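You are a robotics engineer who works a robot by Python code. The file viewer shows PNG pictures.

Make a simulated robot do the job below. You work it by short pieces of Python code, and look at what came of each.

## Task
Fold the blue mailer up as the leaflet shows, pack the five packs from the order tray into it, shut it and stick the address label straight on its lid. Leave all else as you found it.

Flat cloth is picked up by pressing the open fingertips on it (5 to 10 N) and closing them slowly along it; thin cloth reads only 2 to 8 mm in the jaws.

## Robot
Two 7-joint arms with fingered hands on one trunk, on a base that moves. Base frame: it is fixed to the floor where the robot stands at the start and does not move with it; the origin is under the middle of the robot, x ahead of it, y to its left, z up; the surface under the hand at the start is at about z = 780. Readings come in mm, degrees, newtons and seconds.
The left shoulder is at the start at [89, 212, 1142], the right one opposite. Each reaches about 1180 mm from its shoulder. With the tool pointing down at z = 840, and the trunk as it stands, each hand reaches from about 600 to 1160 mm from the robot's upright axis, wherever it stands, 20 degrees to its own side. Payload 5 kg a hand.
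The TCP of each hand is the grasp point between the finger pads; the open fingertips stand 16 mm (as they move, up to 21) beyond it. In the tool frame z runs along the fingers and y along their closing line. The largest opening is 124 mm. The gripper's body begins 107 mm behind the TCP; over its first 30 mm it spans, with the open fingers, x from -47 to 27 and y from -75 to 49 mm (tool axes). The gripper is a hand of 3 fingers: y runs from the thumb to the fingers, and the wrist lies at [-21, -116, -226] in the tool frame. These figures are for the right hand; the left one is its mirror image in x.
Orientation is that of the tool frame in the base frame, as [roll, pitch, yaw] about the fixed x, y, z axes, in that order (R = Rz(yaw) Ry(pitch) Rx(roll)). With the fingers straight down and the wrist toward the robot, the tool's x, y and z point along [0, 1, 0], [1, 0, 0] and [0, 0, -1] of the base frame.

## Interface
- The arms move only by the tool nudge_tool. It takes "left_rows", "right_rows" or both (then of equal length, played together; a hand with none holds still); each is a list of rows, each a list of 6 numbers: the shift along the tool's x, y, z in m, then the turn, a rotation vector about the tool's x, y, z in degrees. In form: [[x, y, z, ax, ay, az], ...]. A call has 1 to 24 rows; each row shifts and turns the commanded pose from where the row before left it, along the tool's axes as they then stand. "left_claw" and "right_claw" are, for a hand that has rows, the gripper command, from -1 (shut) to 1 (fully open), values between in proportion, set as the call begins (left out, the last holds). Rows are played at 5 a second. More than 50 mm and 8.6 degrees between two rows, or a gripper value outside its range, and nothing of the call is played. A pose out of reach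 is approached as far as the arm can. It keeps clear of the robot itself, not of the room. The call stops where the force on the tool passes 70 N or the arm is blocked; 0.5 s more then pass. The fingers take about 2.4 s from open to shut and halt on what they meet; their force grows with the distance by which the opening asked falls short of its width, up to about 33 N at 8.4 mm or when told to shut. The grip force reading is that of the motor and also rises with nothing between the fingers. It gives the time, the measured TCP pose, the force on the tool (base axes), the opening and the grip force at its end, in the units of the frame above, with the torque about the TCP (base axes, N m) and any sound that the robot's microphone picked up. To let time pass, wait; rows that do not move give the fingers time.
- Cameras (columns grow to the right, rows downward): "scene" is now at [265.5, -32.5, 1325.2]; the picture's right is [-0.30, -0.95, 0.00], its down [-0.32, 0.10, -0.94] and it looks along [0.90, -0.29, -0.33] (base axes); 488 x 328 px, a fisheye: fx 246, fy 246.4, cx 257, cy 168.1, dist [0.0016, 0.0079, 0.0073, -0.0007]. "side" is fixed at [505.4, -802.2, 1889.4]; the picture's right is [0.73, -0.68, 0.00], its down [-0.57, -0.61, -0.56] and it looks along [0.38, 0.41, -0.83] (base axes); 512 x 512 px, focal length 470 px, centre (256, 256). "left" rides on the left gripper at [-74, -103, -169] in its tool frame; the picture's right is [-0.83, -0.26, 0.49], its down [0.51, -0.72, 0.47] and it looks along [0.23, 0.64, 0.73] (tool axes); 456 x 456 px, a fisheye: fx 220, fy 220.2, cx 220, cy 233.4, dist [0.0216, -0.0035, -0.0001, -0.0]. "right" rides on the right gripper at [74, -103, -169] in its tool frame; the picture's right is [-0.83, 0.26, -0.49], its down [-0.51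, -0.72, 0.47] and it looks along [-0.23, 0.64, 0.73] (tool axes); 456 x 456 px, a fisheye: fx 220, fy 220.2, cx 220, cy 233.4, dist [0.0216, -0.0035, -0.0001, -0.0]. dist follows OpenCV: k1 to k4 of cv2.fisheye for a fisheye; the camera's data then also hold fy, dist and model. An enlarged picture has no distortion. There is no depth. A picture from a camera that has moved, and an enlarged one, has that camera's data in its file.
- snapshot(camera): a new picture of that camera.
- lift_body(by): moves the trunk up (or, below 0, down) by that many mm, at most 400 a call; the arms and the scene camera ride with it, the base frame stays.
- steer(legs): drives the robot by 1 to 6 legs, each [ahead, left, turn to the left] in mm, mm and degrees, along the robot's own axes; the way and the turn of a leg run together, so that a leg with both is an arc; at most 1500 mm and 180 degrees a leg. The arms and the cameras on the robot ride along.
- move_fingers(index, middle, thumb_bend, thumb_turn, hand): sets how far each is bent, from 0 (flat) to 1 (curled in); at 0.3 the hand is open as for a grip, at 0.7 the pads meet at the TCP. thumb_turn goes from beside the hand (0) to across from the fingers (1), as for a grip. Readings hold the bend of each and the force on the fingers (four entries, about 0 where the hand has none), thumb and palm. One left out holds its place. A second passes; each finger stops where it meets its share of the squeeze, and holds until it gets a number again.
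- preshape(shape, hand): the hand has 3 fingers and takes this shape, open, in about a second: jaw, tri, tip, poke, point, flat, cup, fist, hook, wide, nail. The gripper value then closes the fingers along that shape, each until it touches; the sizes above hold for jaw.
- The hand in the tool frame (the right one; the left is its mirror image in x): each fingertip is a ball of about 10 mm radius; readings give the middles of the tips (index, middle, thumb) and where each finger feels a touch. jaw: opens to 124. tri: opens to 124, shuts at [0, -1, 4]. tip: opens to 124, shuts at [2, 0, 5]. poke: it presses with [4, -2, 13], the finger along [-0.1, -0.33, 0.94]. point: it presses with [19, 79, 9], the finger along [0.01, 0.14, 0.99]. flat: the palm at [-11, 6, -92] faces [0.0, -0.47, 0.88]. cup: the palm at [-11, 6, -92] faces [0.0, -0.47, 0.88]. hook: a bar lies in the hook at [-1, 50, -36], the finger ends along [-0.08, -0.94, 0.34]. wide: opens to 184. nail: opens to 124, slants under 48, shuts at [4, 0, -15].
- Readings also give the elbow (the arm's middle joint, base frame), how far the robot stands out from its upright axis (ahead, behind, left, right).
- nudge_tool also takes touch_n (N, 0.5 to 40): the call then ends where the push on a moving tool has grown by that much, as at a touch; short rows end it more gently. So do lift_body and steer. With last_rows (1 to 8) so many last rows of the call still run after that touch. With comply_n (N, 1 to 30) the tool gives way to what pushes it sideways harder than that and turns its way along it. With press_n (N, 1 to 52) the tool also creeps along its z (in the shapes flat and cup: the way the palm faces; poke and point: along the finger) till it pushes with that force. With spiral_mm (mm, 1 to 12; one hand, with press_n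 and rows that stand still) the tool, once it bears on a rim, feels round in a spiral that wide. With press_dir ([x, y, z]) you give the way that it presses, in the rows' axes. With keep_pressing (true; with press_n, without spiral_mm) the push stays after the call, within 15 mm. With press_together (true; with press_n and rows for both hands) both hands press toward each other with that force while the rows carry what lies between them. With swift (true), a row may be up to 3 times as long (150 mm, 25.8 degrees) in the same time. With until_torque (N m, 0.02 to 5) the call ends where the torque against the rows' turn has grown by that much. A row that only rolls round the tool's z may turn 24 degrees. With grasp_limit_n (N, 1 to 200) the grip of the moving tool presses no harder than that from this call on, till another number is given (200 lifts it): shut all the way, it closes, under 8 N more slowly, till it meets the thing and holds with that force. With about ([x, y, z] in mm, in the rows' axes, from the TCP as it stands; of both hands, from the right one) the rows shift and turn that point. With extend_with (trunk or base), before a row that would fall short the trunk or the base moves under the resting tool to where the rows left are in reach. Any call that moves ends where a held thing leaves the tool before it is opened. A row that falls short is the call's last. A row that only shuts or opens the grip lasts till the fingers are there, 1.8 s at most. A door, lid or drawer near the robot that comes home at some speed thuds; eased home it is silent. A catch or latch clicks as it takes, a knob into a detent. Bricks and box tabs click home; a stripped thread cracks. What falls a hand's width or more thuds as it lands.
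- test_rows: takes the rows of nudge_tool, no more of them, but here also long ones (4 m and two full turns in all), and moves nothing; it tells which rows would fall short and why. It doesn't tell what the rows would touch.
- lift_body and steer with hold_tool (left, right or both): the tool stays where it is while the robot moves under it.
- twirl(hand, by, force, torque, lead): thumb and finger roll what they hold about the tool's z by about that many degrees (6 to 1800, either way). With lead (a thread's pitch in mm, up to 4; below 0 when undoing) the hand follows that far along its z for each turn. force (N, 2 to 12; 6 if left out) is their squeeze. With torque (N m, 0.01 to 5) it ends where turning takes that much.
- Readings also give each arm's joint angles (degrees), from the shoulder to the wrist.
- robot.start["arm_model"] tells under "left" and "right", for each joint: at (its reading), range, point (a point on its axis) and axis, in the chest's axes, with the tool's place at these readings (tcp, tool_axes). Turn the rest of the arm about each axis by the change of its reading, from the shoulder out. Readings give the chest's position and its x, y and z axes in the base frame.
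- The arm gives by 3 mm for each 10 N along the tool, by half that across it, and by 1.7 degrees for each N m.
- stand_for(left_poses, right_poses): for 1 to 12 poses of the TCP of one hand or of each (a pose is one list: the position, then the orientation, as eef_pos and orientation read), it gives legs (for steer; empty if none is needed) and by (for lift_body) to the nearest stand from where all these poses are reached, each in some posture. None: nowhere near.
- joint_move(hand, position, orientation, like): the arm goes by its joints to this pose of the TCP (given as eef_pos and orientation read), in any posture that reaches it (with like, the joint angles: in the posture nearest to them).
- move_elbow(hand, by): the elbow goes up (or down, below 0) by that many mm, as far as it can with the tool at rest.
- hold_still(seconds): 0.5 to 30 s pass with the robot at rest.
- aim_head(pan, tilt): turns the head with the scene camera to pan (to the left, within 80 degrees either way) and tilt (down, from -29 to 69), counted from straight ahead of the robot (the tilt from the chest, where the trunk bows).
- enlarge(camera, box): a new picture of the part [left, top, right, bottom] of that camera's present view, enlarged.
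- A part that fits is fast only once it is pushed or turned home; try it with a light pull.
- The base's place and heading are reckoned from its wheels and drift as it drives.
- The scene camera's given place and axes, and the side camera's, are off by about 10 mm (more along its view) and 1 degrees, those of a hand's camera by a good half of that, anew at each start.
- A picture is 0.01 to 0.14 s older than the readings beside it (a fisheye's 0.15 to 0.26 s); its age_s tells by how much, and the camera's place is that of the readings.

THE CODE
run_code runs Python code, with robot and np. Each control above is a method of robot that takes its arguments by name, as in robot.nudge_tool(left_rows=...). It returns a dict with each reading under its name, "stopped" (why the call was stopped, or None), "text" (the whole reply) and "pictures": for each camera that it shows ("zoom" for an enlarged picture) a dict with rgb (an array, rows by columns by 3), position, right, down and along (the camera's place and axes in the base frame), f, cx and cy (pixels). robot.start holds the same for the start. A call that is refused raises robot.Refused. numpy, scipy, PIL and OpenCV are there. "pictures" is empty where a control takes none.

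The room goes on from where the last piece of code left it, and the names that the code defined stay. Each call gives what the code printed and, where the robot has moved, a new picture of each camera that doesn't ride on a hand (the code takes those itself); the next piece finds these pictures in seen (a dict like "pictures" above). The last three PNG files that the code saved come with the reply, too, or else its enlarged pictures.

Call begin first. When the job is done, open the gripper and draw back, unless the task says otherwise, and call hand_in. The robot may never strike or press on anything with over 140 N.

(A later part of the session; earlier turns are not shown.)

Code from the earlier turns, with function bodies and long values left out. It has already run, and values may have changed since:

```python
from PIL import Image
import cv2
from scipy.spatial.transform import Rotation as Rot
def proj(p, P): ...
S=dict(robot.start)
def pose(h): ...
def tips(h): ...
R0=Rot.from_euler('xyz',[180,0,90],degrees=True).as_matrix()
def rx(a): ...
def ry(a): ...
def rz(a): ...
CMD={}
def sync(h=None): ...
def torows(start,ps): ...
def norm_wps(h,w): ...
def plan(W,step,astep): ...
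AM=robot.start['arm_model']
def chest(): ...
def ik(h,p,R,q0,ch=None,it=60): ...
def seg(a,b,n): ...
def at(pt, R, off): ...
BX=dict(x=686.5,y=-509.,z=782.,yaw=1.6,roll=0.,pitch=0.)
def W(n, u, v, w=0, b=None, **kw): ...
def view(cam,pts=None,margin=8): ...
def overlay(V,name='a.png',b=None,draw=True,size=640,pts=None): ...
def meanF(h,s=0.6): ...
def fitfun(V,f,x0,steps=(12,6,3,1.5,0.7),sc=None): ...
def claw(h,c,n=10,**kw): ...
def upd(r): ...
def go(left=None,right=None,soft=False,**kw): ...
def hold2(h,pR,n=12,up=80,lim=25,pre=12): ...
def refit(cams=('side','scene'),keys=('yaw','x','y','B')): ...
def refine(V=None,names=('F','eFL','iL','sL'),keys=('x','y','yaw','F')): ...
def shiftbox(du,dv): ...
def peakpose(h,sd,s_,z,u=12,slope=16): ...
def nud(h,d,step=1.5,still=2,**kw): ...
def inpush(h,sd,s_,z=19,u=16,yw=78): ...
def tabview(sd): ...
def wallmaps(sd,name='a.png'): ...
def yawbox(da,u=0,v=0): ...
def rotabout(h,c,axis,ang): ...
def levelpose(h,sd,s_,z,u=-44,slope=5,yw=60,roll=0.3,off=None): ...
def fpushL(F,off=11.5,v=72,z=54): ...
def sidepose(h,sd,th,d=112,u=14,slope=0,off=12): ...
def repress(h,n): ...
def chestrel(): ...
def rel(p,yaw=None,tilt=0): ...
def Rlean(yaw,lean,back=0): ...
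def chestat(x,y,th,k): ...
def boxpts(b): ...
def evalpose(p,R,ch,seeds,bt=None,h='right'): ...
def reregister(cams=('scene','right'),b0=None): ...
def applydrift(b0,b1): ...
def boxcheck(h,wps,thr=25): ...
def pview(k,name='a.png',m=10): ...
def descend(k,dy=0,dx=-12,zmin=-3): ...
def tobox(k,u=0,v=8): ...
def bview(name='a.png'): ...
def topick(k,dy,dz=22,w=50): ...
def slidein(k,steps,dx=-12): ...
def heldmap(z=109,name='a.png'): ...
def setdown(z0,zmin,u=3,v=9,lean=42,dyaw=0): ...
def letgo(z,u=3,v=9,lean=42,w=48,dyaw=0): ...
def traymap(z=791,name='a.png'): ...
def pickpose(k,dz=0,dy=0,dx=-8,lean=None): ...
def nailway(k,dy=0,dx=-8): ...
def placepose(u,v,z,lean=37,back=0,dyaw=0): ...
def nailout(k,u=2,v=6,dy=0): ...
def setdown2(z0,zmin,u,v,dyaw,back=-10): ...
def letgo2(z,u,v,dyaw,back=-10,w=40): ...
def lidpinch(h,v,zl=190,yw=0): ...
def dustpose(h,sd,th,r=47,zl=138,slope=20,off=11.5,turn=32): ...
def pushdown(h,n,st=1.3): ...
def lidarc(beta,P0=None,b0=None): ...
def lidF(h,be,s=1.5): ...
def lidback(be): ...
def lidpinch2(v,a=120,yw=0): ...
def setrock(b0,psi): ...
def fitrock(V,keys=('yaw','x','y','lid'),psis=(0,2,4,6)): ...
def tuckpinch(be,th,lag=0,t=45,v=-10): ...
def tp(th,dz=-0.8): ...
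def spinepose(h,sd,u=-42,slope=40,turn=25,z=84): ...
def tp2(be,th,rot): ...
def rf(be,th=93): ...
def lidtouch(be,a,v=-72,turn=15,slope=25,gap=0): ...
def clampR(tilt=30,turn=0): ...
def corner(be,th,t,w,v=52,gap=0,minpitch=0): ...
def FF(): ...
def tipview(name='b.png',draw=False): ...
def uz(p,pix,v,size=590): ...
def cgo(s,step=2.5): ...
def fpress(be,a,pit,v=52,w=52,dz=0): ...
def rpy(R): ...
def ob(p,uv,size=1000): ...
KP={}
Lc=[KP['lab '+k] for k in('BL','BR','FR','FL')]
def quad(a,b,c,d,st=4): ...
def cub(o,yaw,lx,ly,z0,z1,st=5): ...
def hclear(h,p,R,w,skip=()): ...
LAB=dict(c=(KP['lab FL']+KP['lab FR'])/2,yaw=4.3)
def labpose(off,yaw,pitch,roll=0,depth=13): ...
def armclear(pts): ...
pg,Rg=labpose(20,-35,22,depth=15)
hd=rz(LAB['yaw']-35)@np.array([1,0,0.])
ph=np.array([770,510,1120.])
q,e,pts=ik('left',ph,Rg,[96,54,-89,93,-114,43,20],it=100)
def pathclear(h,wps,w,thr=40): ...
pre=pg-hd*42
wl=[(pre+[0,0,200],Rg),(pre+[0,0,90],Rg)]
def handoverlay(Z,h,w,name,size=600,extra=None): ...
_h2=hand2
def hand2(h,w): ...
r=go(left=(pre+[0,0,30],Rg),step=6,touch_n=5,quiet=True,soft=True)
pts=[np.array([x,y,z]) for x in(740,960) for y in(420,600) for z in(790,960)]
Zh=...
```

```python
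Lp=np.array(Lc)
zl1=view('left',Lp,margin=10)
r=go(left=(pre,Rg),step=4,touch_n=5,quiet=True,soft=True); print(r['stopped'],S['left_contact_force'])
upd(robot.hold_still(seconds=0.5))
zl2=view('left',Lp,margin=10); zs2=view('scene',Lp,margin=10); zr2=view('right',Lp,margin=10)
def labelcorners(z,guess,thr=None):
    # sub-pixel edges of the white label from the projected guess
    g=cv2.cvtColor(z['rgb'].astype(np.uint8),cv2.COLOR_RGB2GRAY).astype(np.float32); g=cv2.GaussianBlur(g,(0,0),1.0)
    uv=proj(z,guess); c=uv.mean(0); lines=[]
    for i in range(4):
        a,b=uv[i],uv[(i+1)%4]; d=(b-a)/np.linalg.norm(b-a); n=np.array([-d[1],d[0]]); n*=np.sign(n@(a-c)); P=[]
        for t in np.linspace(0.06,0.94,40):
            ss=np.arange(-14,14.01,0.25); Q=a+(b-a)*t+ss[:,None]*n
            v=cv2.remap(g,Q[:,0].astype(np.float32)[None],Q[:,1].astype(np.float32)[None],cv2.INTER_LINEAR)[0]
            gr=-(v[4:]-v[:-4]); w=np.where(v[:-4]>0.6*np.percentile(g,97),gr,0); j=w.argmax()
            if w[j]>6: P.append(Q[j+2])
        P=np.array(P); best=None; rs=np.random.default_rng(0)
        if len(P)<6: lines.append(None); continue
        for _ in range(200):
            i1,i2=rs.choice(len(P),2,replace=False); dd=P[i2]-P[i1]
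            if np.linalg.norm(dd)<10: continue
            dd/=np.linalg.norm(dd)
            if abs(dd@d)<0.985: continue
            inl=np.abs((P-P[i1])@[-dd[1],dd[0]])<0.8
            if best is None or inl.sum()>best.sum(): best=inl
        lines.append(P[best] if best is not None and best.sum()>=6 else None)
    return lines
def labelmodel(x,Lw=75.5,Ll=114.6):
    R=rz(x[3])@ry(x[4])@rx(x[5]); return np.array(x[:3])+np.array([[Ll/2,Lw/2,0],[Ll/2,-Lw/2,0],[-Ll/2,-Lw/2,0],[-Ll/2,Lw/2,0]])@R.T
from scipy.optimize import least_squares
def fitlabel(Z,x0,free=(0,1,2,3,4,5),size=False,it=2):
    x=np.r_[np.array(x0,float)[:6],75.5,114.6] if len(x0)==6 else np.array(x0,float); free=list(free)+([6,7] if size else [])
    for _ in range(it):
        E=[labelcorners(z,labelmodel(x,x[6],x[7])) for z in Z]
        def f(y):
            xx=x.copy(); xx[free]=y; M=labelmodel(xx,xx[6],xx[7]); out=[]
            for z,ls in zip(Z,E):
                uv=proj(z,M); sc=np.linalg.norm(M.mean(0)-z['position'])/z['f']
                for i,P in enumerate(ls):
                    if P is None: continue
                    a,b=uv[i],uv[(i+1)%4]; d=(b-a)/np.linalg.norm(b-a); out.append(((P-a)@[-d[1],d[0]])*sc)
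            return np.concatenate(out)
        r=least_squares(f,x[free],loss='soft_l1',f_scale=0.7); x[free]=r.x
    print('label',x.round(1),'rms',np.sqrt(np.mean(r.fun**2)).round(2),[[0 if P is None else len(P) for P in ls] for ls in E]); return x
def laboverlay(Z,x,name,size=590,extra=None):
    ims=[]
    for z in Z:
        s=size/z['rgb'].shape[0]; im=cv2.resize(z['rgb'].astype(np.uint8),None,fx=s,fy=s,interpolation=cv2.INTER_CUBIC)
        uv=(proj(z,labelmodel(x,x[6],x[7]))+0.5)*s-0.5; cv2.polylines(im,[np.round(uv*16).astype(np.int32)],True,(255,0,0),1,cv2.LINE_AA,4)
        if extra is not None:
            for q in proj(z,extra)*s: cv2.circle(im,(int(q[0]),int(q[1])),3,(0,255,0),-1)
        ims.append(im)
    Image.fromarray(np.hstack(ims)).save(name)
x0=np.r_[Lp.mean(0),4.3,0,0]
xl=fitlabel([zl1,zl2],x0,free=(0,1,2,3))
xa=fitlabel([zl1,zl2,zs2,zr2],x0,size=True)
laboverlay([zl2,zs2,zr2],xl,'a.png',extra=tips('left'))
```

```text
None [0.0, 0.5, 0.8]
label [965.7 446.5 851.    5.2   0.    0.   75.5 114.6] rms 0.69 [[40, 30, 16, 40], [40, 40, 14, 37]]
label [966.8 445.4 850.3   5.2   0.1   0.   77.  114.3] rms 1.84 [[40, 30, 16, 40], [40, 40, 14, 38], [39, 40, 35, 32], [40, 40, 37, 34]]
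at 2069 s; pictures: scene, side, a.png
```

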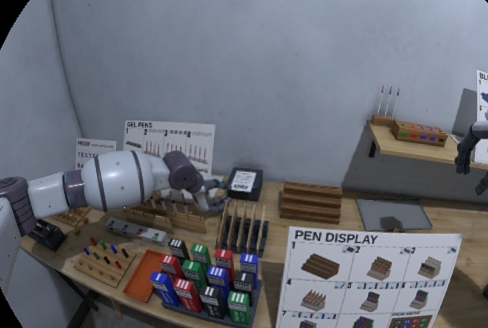

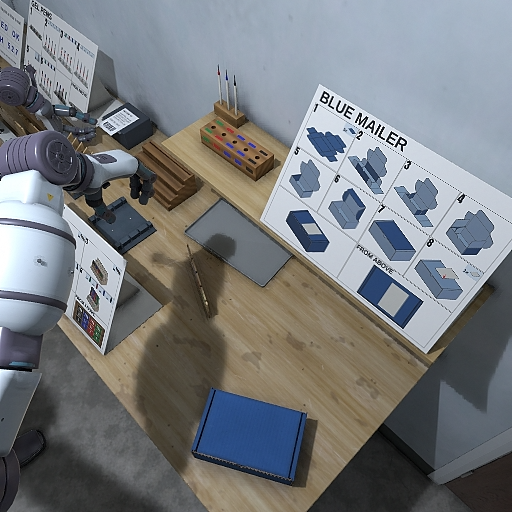

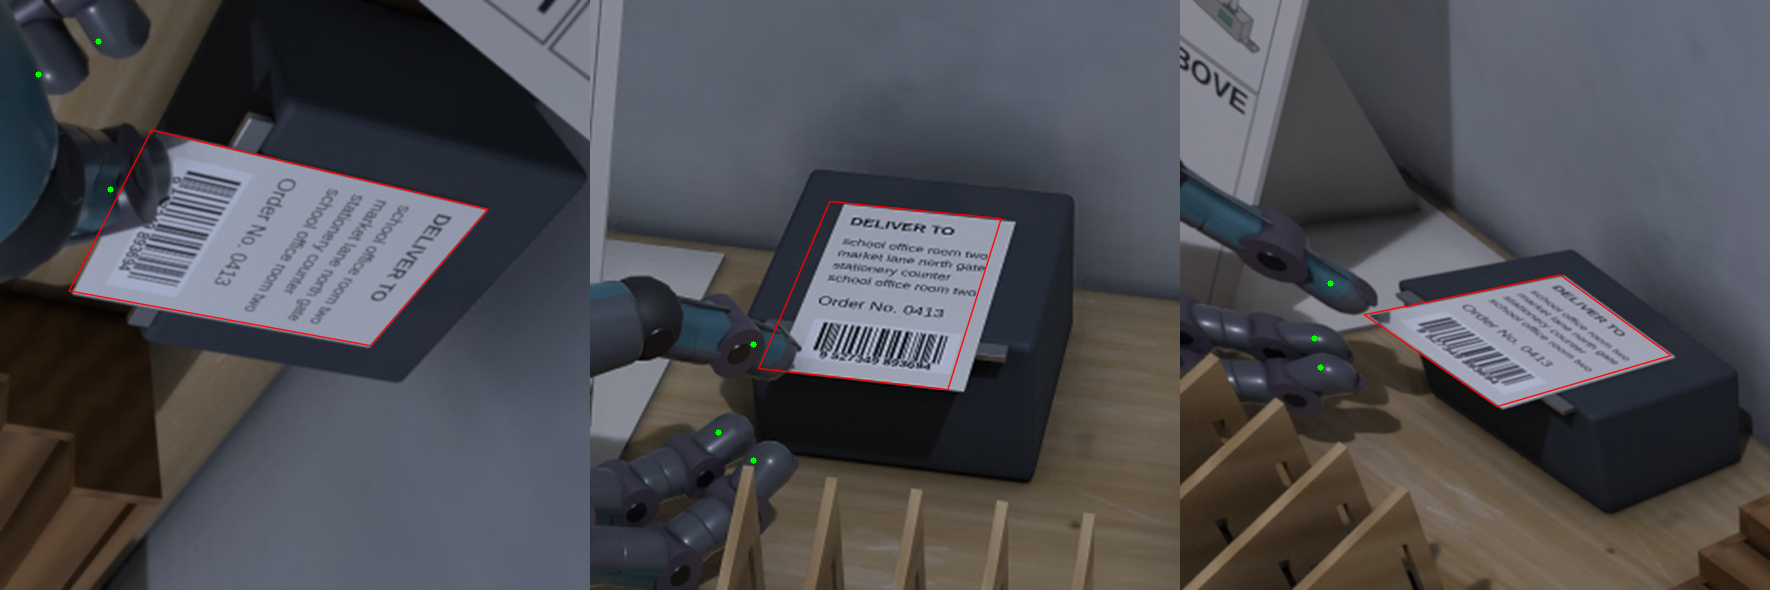

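```python
M=labelmodel(xl); LAB=dict(c=(M[2]+M[3])/2,yaw=xl[3]); print(LAB)
pg,Rg=labpose(18,-35,22,depth=12.5); hd=rz(LAB['yaw']-35)@np.array([1,0,0.])
print(pathclear('left',[(pg-hd*36,Rg),(pg,Rg)],22))
go(left=(pg-hd*36,Rg),step=3,quiet=True)
r=go(left=(pg,Rg),step=3,touch_n=4.5,still=2,quiet=True,soft=True); print(r['stopped'],S['left_contact_force'],S['left_finger forces'],pose('left')[0]-pg)
Rl=rz(LAB['yaw']); print(((tips('left')-LAB['c'])@Rl).round(1))
Np=np.array([LAB['c']+Rl@[a,b_,c] for a in(-25,45) for b_ in(-40,45) for c in(-25,25)])
Zt=[view(c,Np,margin=2) for c in('left','scene','right')]
laboverlay(Zt,xl,'a.png',extra=tips('left'))
```

```text
{'c': array([908.7, 441.3, 851. ]), 'yaw': np.float64(5.213157930224031)}
{'rack': (17, 'middle'), 'slot': (19, 'palm'), 'pens': (26, 'palm'), 'disp': (9, 'thumb'), 'bench': (19, 'middle')}
None [0.9, -0.4, -0.1] [0.1, 0.0, 0.0, 0.0, 0.1, 0.0] [-0.5 -0.4 -0.7]
[[ 10.6  27.4 -20.2]
 [ -1.9   9.6 -20.6]
 [ 18.3  12.7  19.7]]
at 2072 s; pictures: scene, side, a.png
```

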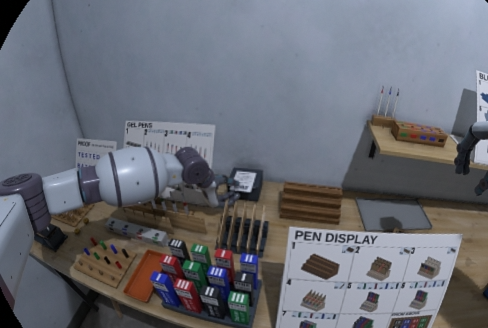

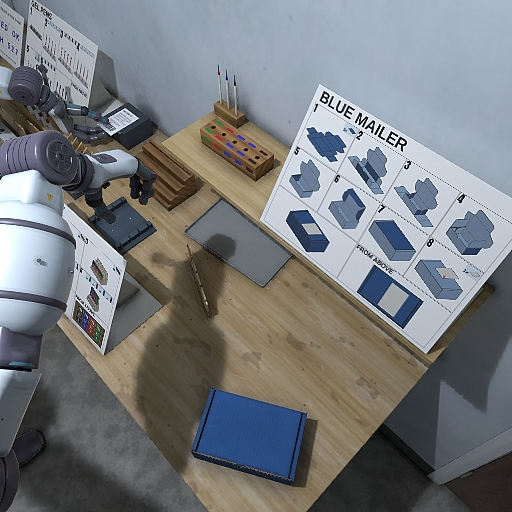

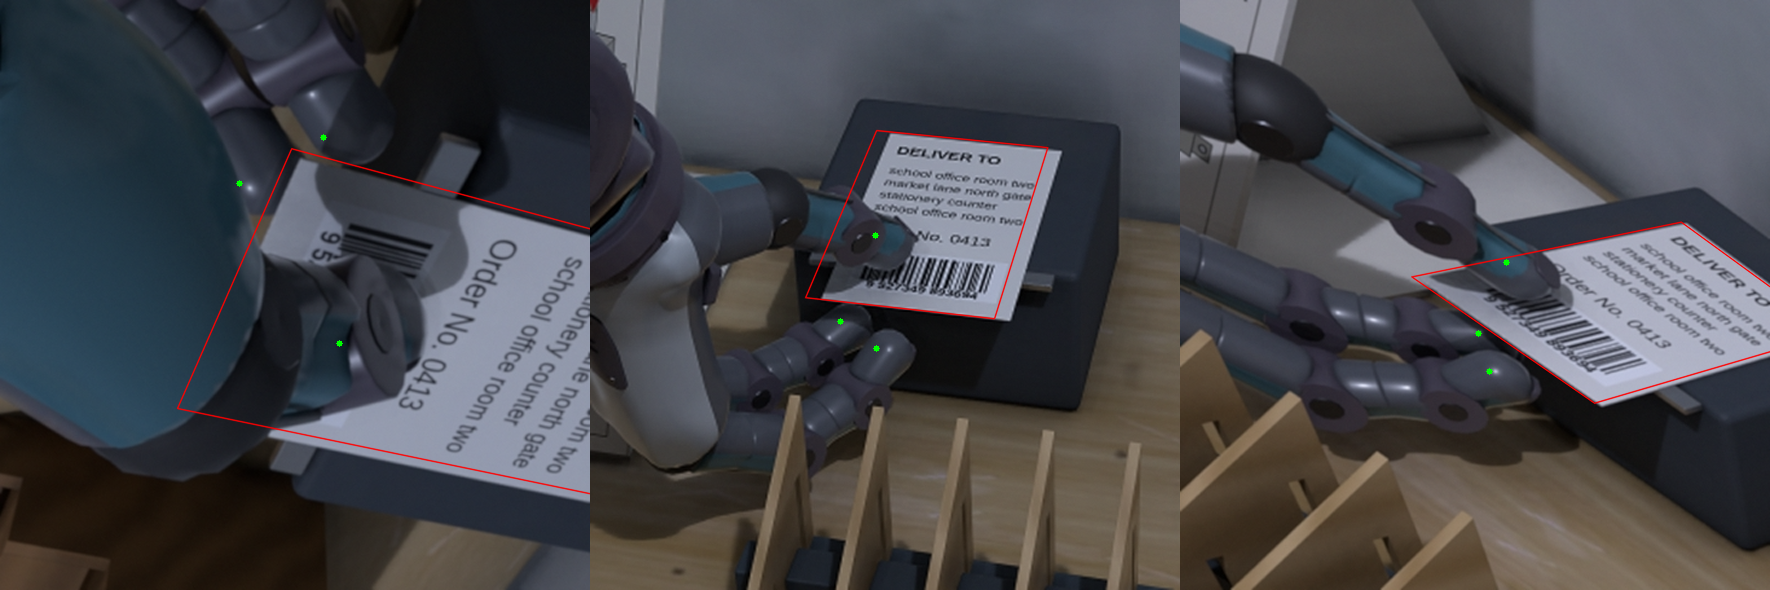

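```python
upd(robot.hold_still(seconds=0.5))
zl3=view('left',labelmodel(xl),margin=10)
xl=fitlabel([zl1,zl2,zl3],xl,free=(0,1,2,3))
M=labelmodel(xl); LAB=dict(c=(M[2]+M[3])/2,yaw=xl[3]); print(LAB)
pg,Rg=labpose(18,-35,22,depth=14.5)
go(left=(pg+[0,0,0.5],Rg),step=2,still=2,quiet=True); print(S['left_mean force'])
r=claw('left',-1,n=8,grasp_limit_n=15)
print(meanF('left',1),S['left_torque'],S['left_touch'],S['left_finger forces'])
Zt=[view(c,labelmodel(xl),margin=10) for c in('left','scene','right')]
laboverlay(Zt,xl,'a.png',extra=tips('left'))
```

```text
label [966.5 446.  850.8   5.    0.    0.   75.5 114.6] rms 0.86 [[40, 30, 16, 40], [40, 40, 14, 38], [40, 33, 14, 27]]
{'c': array([909.4, 441. , 850.8]), 'yaw': np.float64(5.003898399925733)}
[0.48, 0.37, 0.07]
left claw -1 w 0.7 grip 15.1 [[-7.4, 8.3, 3.2], [15.5, 7.0, 2.8], [0.3, -11.3, 2.5]] [6.8, 2.8, 0.0, 0.0, 13.1, 0.1] None
[ 1.1 -1.8  3.4] [-0.06, -0.03, 0.03] [[-9.8, 1.2, 4.9], [15.2, -0.8, 0.4], [-0.1, -3.8, 5.8]] [6.9, 2.8, 0.0, 0.1, 12.9, 0.0]
at 2077 s; pictures: scene, side, a.png
```

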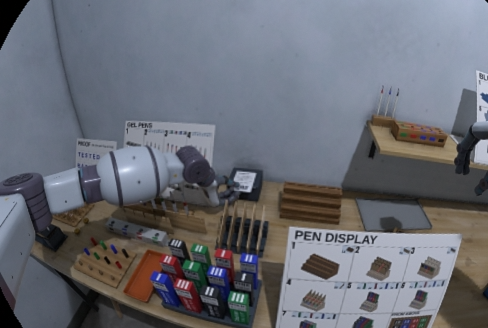

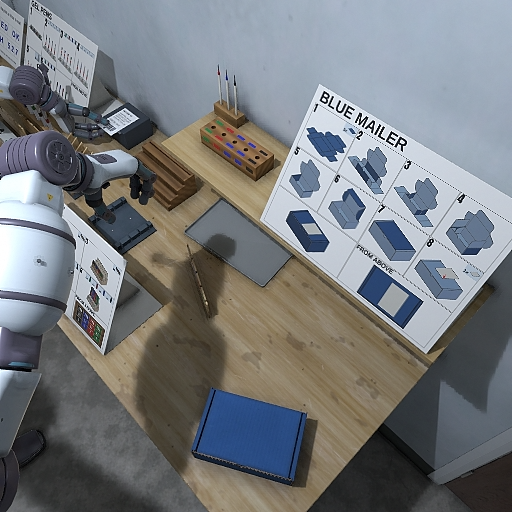

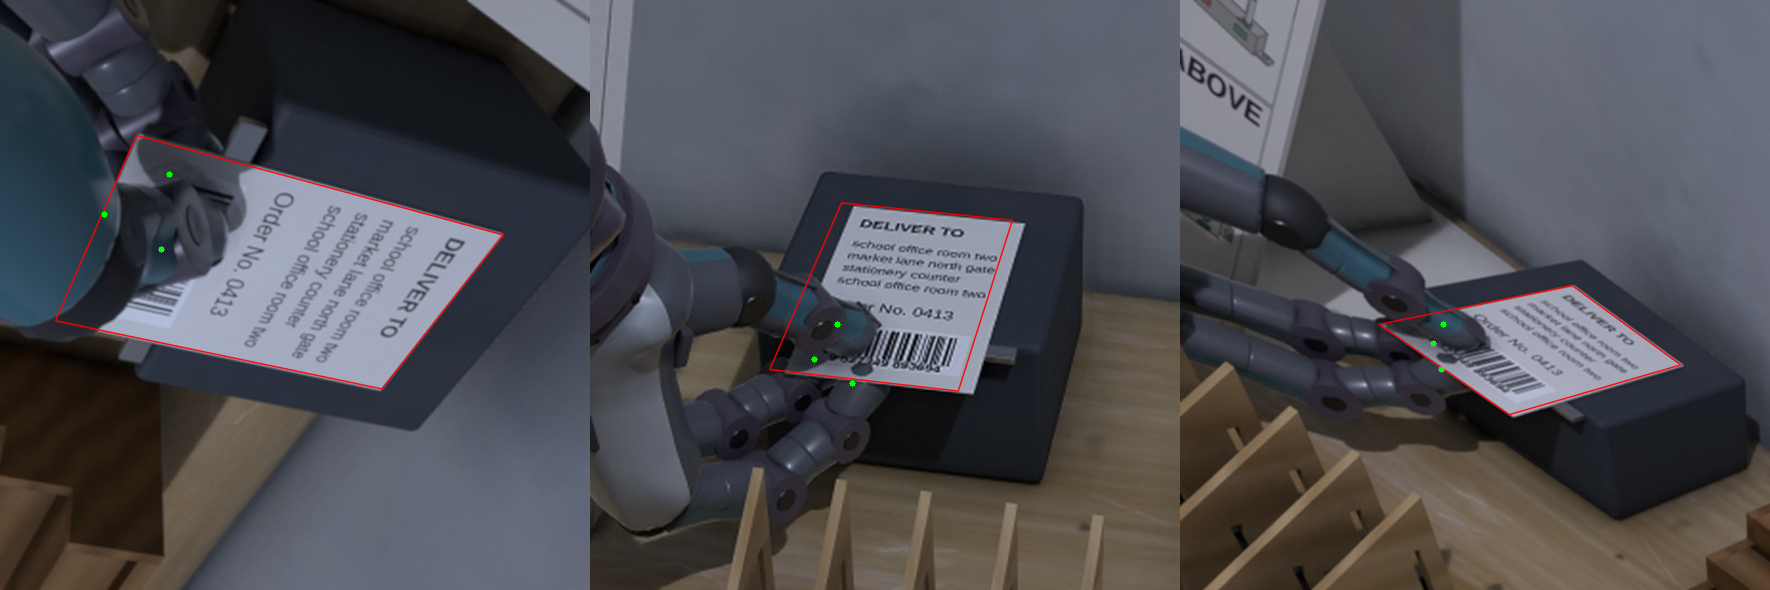

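```python
pgr=CMD['left'][0].copy()
for i in range(1,9):
    r=go(left=(pgr+[0,0,1.5*i],Rg),step=1.5,still=2,quiet=True,soft=True); F=np.array(S['left_mean force'])
    print(i*1.5,F.round(1),S['left_torque'],S['left_finger forces'],r['stopped'])
    if np.linalg.norm(F)>7 or r['stopped']: break
Zt=[view(c,labelmodel(xl),margin=14) for c in('left','scene','right')]
laboverlay(Zt,xl,'a.png',extra=tips('left'))
```

```text
1.5 [ 1.5 -1.5  2.9] [-0.06, -0.03, 0.06] [7.4, 3.1, 0.0, 0.0, 13.4, 0.0] None
3.0 [ 1.6 -3.  -0.4] [-0.01, 0.0, 0.04] [7.9, 3.9, 0.0, 0.0, 11.4, 0.1] None
4.5 [ 1.5 -3.8 -2.4] [-0.03, -0.01, 0.03] [8.3, 4.3, 0.0, 0.0, 10.6, 0.1] None
6.0 [ 1.1 -3.  -3. ] [-0.04, -0.02, 0.03] [8.9, 5.5, 0.0, 0.0, 10.8, 0.0] None
7.5 [ 1.5 -2.3 -4.5] [-0.01, 0.01, -0.03] [9.0, 5.7, 0.1, 0.1, 10.3, 0.0] None
9.0 [ 0.8 -2.7 -6.2] [-0.03, 0.02, 0.07] [9.0, 6.6, 0.0, 0.1, 9.1, 0.0] None
10.5 [-5.3 -0.5 -1.8] [-0.02, -0.02, 0.01] [10.2, 6.1, 0.0, 0.0, 11.7, 0.0] None
12.0 [-5.7 -0.4 -1.1] [0.03, -0.01, 0.06] [10.4, 6.8, 0.0, 0.0, 12.4, 0.0] None
at 2083 s; pictures: scene, side, a.png
```

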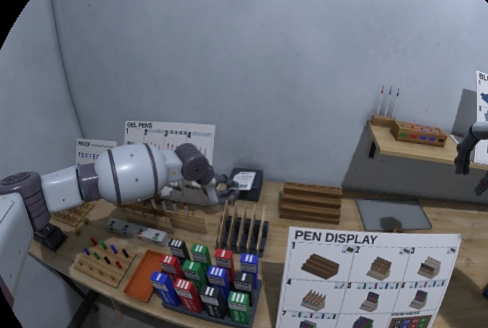

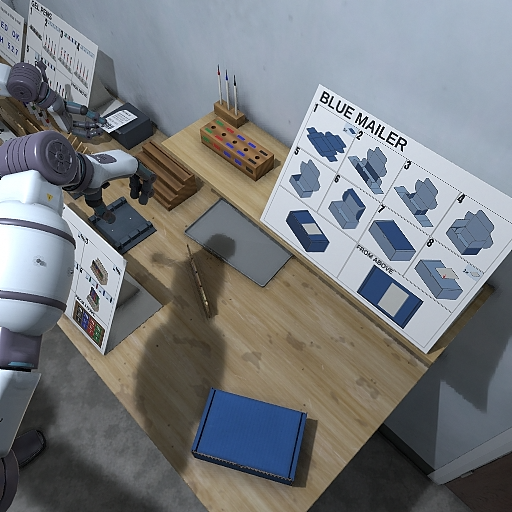

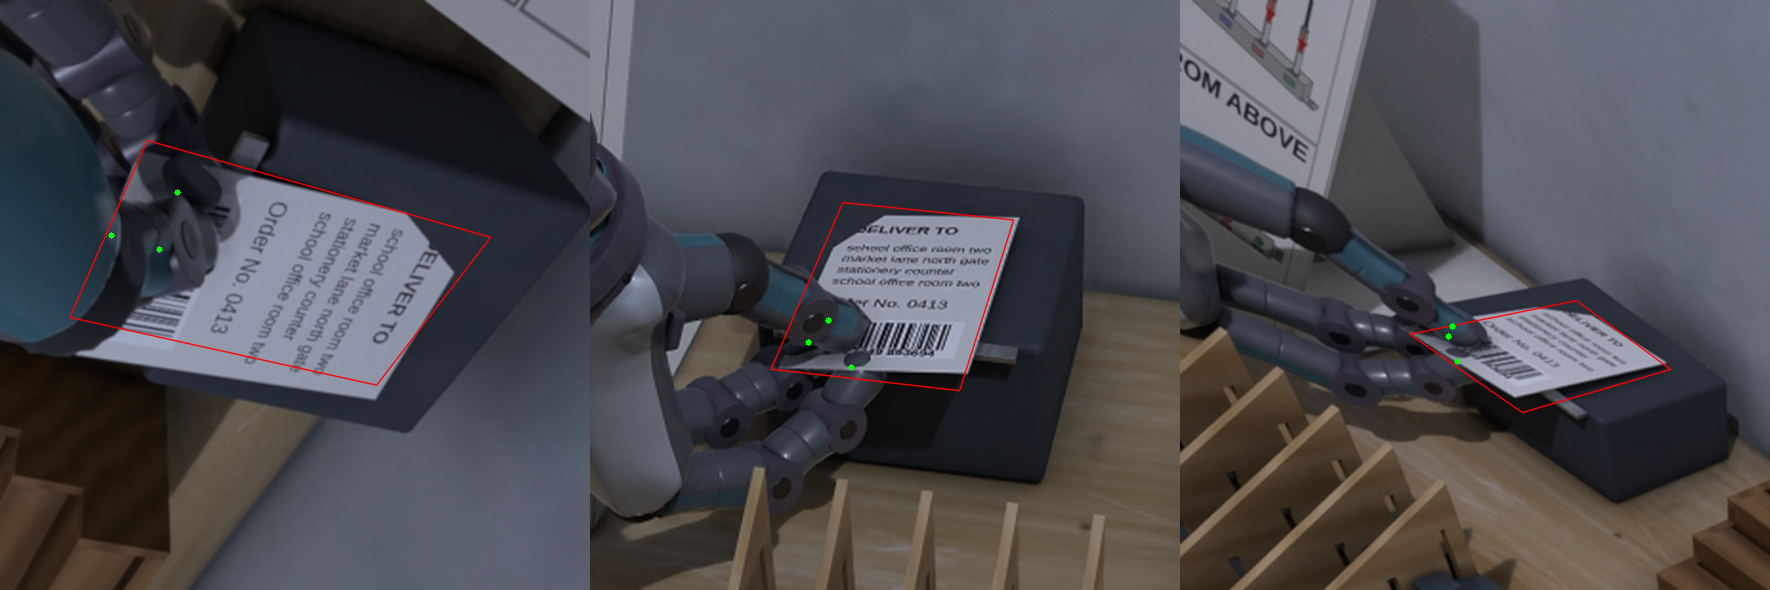

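```python
p=CMD['left'][0].copy()
for d in ([-3,0,0],[-6,0,1],[-8,0,6],[-9,0,16],[-10,0,35]):
    r=go(left=(p+d,Rg),step=2.5,still=2,quiet=True,soft=True); F=np.array(S['left_mean force'])
    print(d,F.round(1),S['left_finger forces'],r['stopped'])
    if np.linalg.norm(F)>7 or r['stopped']: break
upd(robot.hold_still(seconds=0.5))
xh=xl.copy(); xh[:3]+=CMD['left'][0]-pgr
Zt=[view(c,labelmodel(xh),margin=16) for c in('left','scene','right')]
laboverlay(Zt,xh,'a.png',extra=tips('left'))
```

```text
[-3, 0, 0] [-1.  -0.1 -0.1] [8.2, 7.3, 0.0, 0.0, 13.4, 0.1] None
[-6, 0, 1] [ 0.4 -0.2 -1.2] [6.6, 7.8, 0.1, 0.0, 12.6, 0.0] None
[-8, 0, 6] [ 2.4 -0.3 -6.1] [8.9, 7.0, 0.0, 0.0, 9.6, 0.0] None
[-9, 0, 16] [-0.1  0.3  0.4] [5.9, 5.7, 0.0, 0.1, 11.9, 0.1] None
[-10, 0, 35] [-0.6 -0.4  0. ] [6.2, 5.4, 0.0, 0.0, 11.6, 0.1] None
at 2091 s; pictures: scene, side, a.png
```

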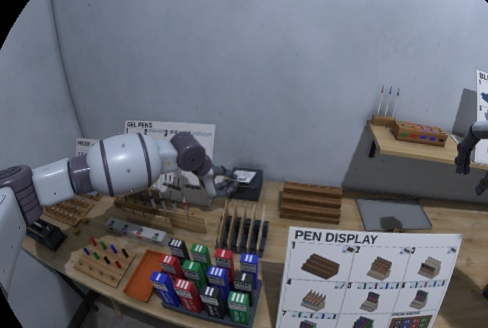

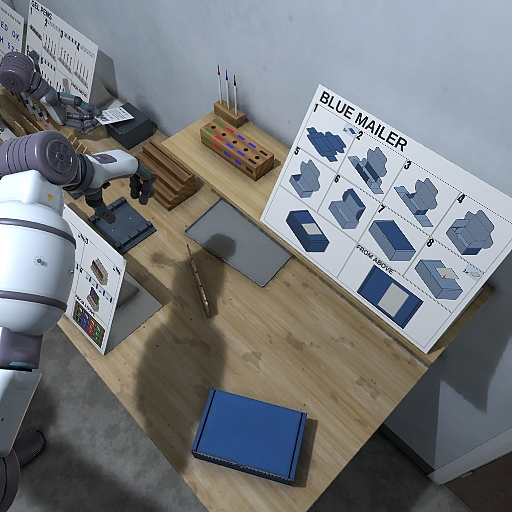

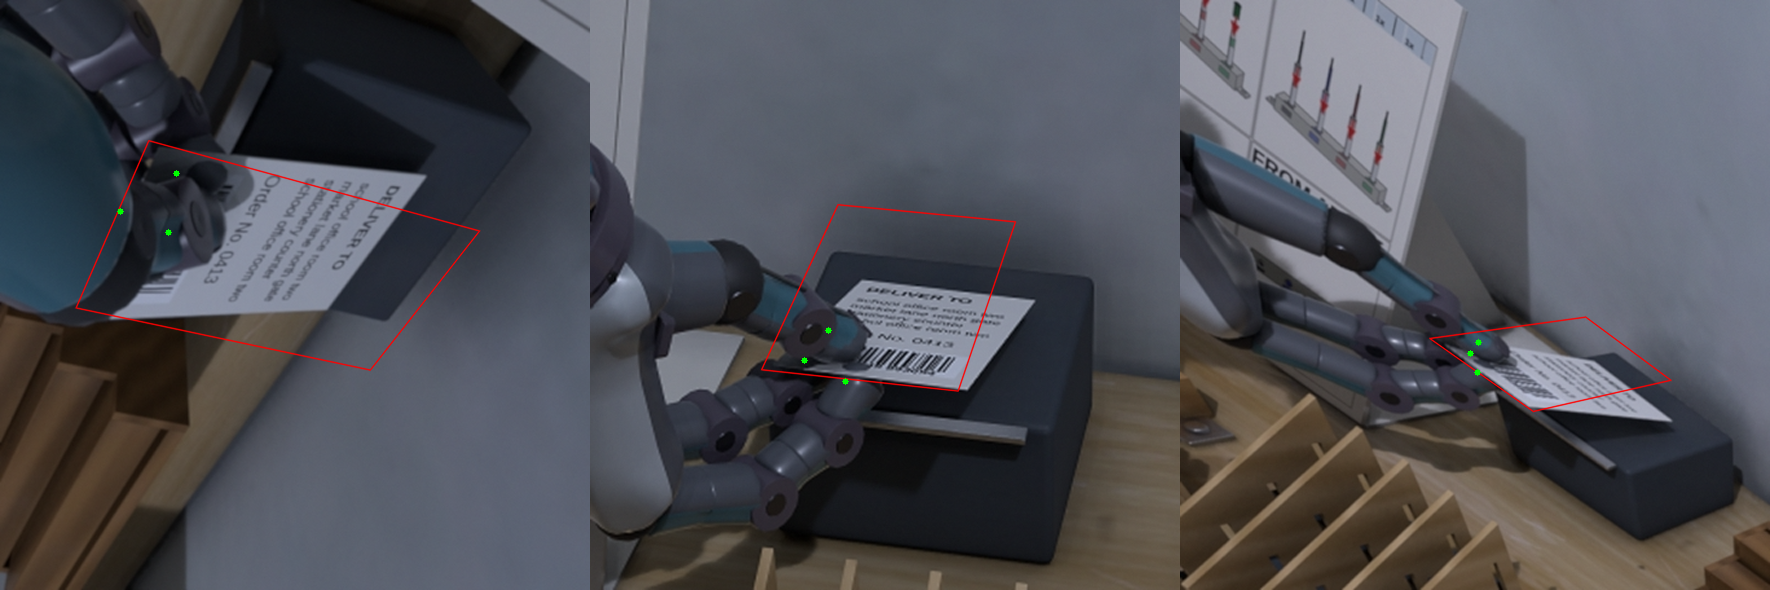

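```python
p=CMD['left'][0].copy()
wl=[(p+[0,0,70],Rg),(p+[-40,10,200],Rg)]
print(pathclear('left',wl,2))
go(left=wl,step=12,quiet=True); upd(robot.hold_still(seconds=1)); print(S['left_finger forces'],S['left_width'],S['left_touch'])
def guesslab(pitch=20,roll=0,yaw=0):
    c=LAB['c']+CMD['left'][0]-pgr; R=rz(LAB['yaw']+yaw)@ry(pitch)@rx(roll); piv=c+rz(LAB['yaw'])@[14,18,0]
    return np.r_[piv+R@[57.3-14,-18,0],LAB['yaw']+yaw,pitch,roll,75.5,114.6]
xh=guesslab()
Zt=[view(c,labelmodel(xh),margin=14) for c in('left','scene','right')]
laboverlay(Zt,xh,'a.png',extra=tips('left'))
```

```text
{'rack': (34, 'middle')}
[5.7, 5.5, 0.1, 0.0, 11.3, 0.0] 0.0 [[-8.9, 1.9, 3.4], [13.1, -2.7, 1.5], [1.8, -0.9, 4.0]]
at 2096 s; pictures: scene, side, a.png
```

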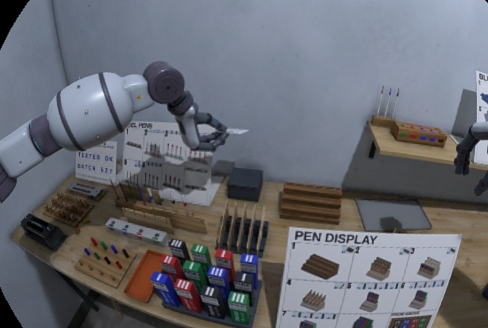

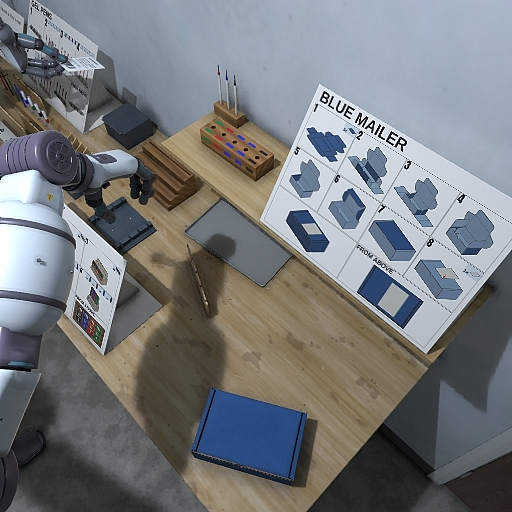

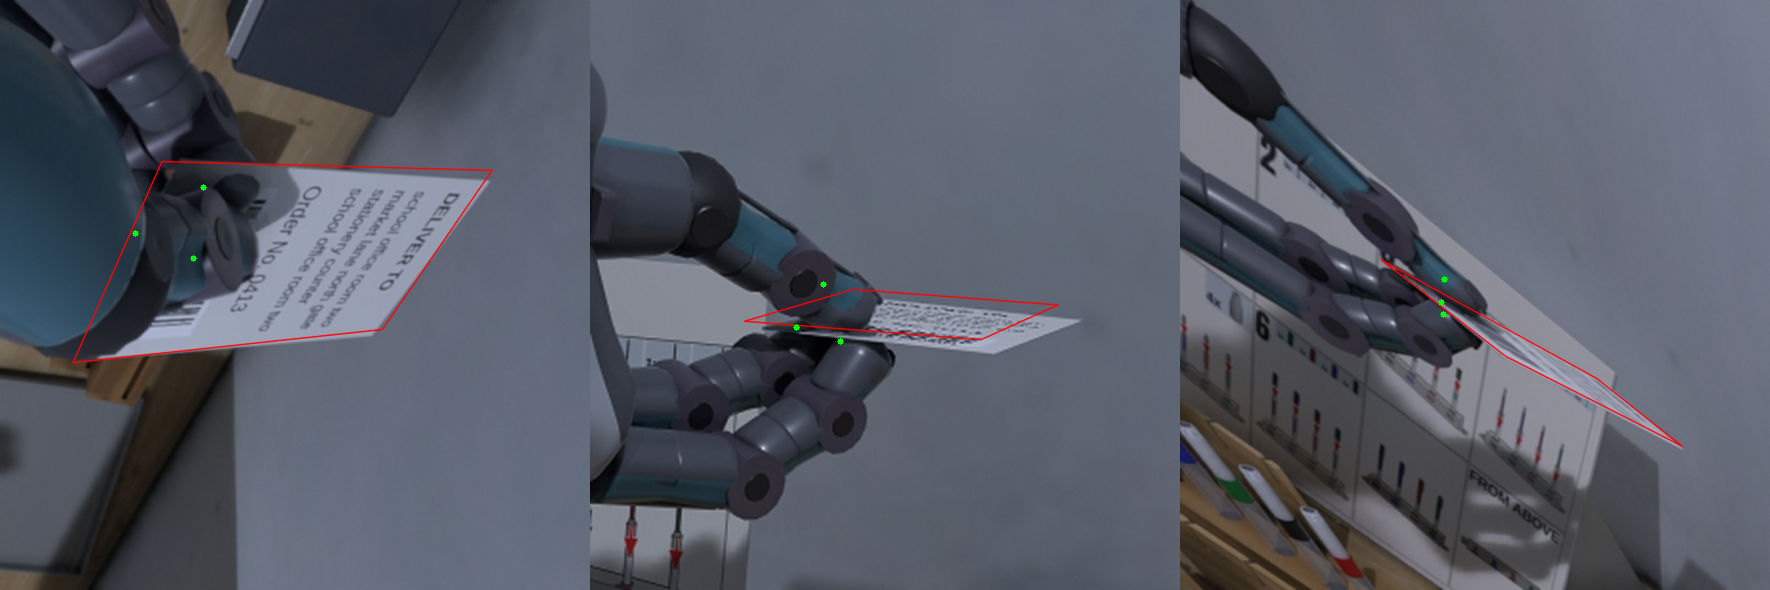

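```python
xh=fitlabel(Zt[:1],xh,it=3)
laboverlay(Zt,xh,'a.png')
def inhand(x):
    p,R=pose('left'); RL=rz(x[3])@ry(x[4])@rx(x[5]); return R.T@(np.array(x[:3])-p),R.T@RL
def fromhand(IH,pR=None):
    p,R=pR or pose('left'); RL=R@IH[1]; y,pt,rl=Rot.from_matrix(RL).as_euler('ZYX',degrees=True); return np.r_[p+R@IH[0],y,pt,rl,75.5,114.6]
IH0=inhand(xh); print(IH0[0].round(1))
def placepose(IH,tilt,h=0,u=57.3,v=-19.7,zl=72.3,dyaw=0):
    RL=rz(BX['yaw']+dyaw)@ry(tilt); e=W('base',u,v,zl+h); c=e-RL@[57.3,0,0]
    R=RL@IH[1].T; return (c-R@IH[0],R)
pp,Rp=placepose(IH0,22); print(pp.round(0),Rp.round(2))
pr_=at(W('base',54,-22,83),rz(BX['yaw']+60)@R0,[0,0,5])
cp,cR=chest(); bx,by,bh=S['robot x, y, heading']; crel=rz(-bh)@(cp-[bx,by,0]); cRrel=rz(-bh)@cR
rgL=np.array(AM['left']['range'])
for st in [(16,-928,30),(-20,-1000,25),(-60,-1000,20),(-60,-1100,30),(-100,-900,10),(-100,-800,0),(-50,-850,10)]:
    ch=(rz(st[2])@crel+[st[0],st[1],0],rz(st[2])@cRrel); o=[st]
    for h,(p,R),q0 in(('left',(pp,Rp),S['left_joint angles']),('right',pr_,[95,50,-70,100,70,-70,30])):
        q,e,pts=ik(h,p,R,q0,ch=ch,it=100); o+=[q.round(0).astype(int).tolist(),round(e),round(np.minimum(q-rgL[:,0],rgL[:,1]-q).min()),pts[3].round(0).astype(int).tolist()]
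    print(o)
```

```text
label [ 915.   454.7 1083.1    1.3   21.1   -0.7   75.5  114.6] rms 0.09 [[40, 38, 0, 27]]
[-7.4 -0.8 52.1]
[ 622. -624.  895.] [[ 0.  -0.4  0.9]
 [-1.  -0.   0. ]
 [-0.  -0.9 -0.4]]
[(16, -928, 30), [97, 35, -92, 120, -136, 72, 63], 0, 24, [187, -304, 1124], [90, 38, -72, 91, 80, -56, -17], 0, 53, [626, -1132, 1094]]
[(-20, -1000, 25), [97, 45, -89, 116, -132, 66, 55], 0, 28, [138, -352, 1142], [93, 21, -72, 73, 82, -58, -25], 0, 44, [576, -1116, 1093]]
[(-60, -1000, 20), [97, 48, -89, 113, -131, 65, 55], 0, 31, [135, -357, 1149], [95, 12, -72, 60, 85, -59, -34], 0, 35, [518, -1087, 1101]]
[(-60, -1100, 30), [98, 41, -88, 102, -123, 59, 40], 0, 41, [70, -450, 1147], [96, 13, -70, 53, 84, -58, -33], 0, 36, [531, -1095, 1109]]
[(-100, -900, 10), [97, 48, -89, 115, -134, 70, 66], 0, 29, [200, -298, 1150], [96, 6, -71, 54, 90, -63, -46], 0, 29, [452, -1040, 1105]]
[(-100, -800, 0), [97, 50, -90, 120, -137, 76, 78], 0, 24, [288, -247, 1150], [95, 3, -72, 55, 92, -66, -51], 0, 26, [419, -1009, 1103]]
[(-50, -850, 10), [96, 46, -91, 122, -138, 75, 74], 0, 22, [261, -258, 1141], [93, 16, -73, 72, 87, -62, -37], 0, 39, [499, -1076, 1089]]
at 2096 s; pictures: a.png
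```

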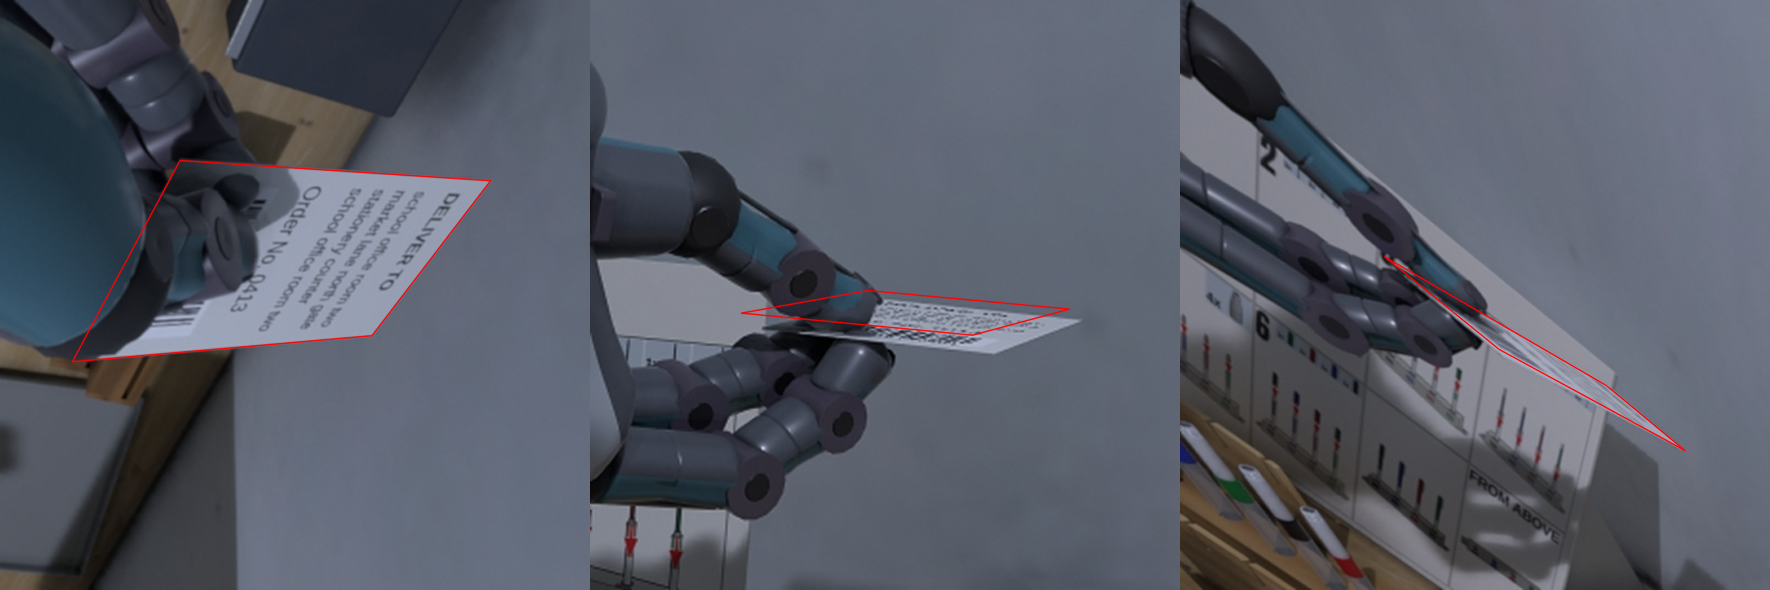

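```python
p,R=CMD['left']; pn=rel([740,280,1140]); print(pathclear('left',[(pn,R)],2))
go(left=(pn,R),step=15,quiet=True)
r=upd(robot.steer(legs=[[-275,0,-0.7]])); sync(); print(r['stopped'],S['robot x, y, heading'])
if not r['stopped']:
    x,y,th=S['robot x, y, heading']; d=rz(-th)@np.array([-235-x,-1100-y,0])
    r=upd(robot.steer(legs=[[float(d[0]),float(d[1]),0]])); sync(); print(r['stopped'],S['robot x, y, heading'],S['left_finger forces'])
r=upd(robot.aim_head(pan=15,tilt=35))
```

```text
{}
None [-233.8, 172.2, -0.2]
None [-236.1, -1074.8, 0.7] [5.8, 5.0, 0.0, 0.0, 10.7, 0.1]
at 2113 s; pictures: scene, side
```

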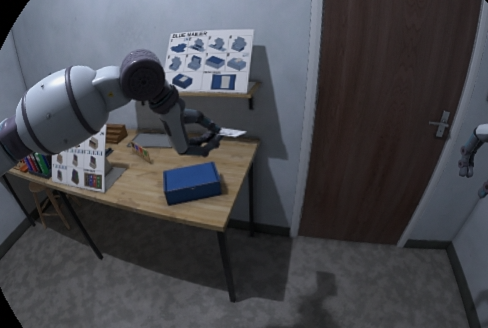

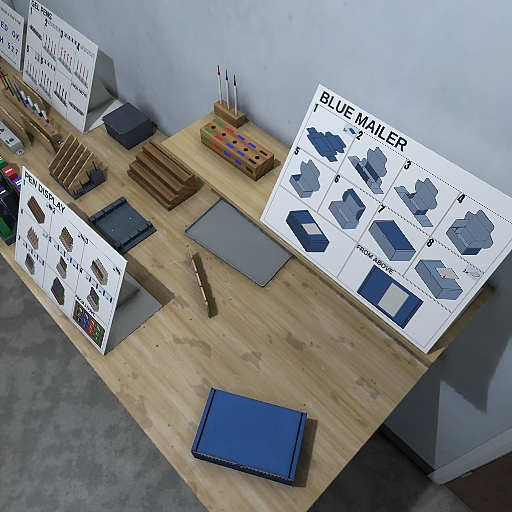

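```python
r=upd(robot.steer(legs=[[0,0,24.5],[225,-20,0]])); sync(); print(r['stopped'],S['robot x, y, heading'],S['left_finger forces'])
r=upd(robot.aim_head(pan=3,tilt=38))
BX.update(lid=90,T=90,B=90.5,dL=89,dR=89)
Vs=[view('side')]
x,b0=fitfun(Vs,lambda x:dict(BX,x=x[0],y=x[1],yaw=x[2]),[BX['x'],BX['y'],BX['yaw']],steps=(3,1.5,0.7),sc=[1,1,0.3]); print(x)
V=[view('scene',margin=25),view('left',margin=25),view('right',margin=25)]
overlay(V,'a.png',b=b0,size=590)
```

```text
None [-22.7, -999.3, 25.0] [5.8, 4.8, 0.0, 0.0, 10.7, 0.0]
[ 656.1 -601.8   32.6]
at 2118 s; pictures: scene, side, a.png
```

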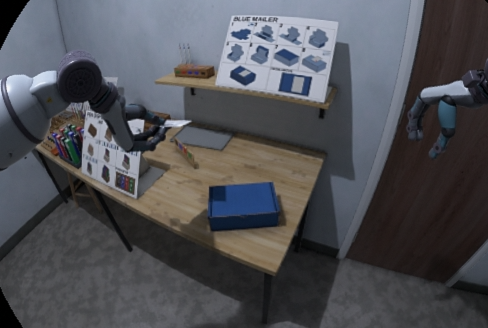

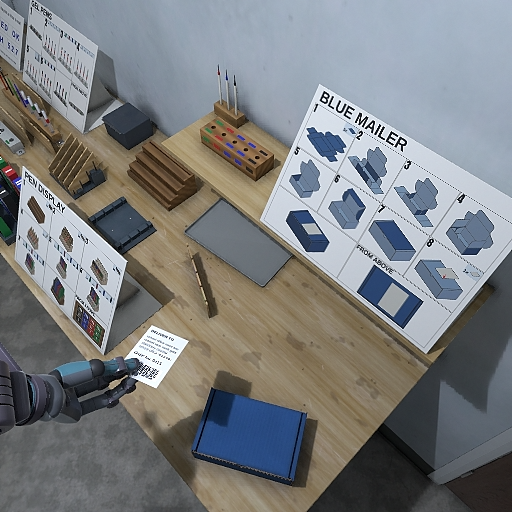

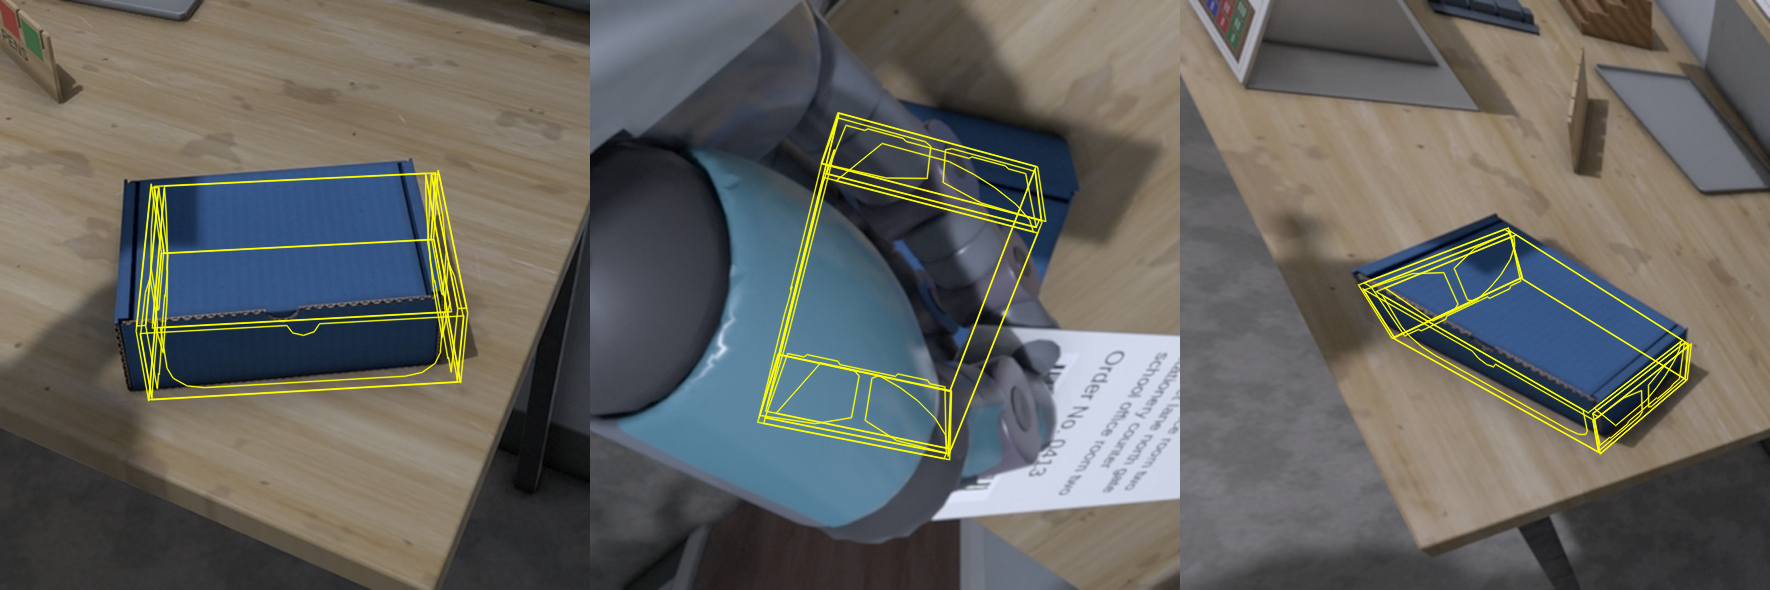

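```python
BX.update(b0); BX['x']+=2; BX['y']+=20
V=[view('scene',margin=10),view('right',margin=10)]
x,b1=fitfun(V,lambda x:dict(BX,x=x[0],y=x[1],yaw=x[2]),[BX['x'],BX['y'],BX['yaw']],steps=(8,4,2,1,0.5),sc=[1,1,0.3]); print(x)
for v_ in V:
    xx,_=fitfun([v_],lambda x:dict(BX,x=x[0],y=x[1],yaw=x[2]),x,steps=(3,1.5,0.7,0.3),sc=[1,1,0.3]); print(v_['cam'],xx)
BX.update(b1); applydrift(b0,b1)
V.append(view('side'))
overlay(V,'a.png',size=590)
xh=fromhand(IH0); zl=view('left',labelmodel(xh),margin=10); xh2=fitlabel([zl],xh,it=2); IH1=inhand(xh2)
print(IH1[0].round(1),np.degrees(Rot.from_matrix(IH0[1].T@IH1[1]).as_rotvec()).round(1))
zs=view('side',labelmodel(xh),margin=10); zc_=view('scene',labelmodel(xh),margin=10)
laboverlay([zl,zs,zc_],xh2,'b.png')
```

```text
[ 658.  -582.2   34.9]
scene [ 657.8 -581.4   35. ]
right [ 658.2 -582.1   34.9]
drift yaw 2.249451098118911 shift 1.820703432088294 19.583999765043018
label [ 574.3 -420.  1123.5   28.2   20.2    3.1   75.5  114.6] rms 0.08 [[40, 32, 0, 36]]
[-8.6 -1.4 48. ] [ 3.1 -0.8  2.1]
at 2118 s; pictures: a.png, b.png
```

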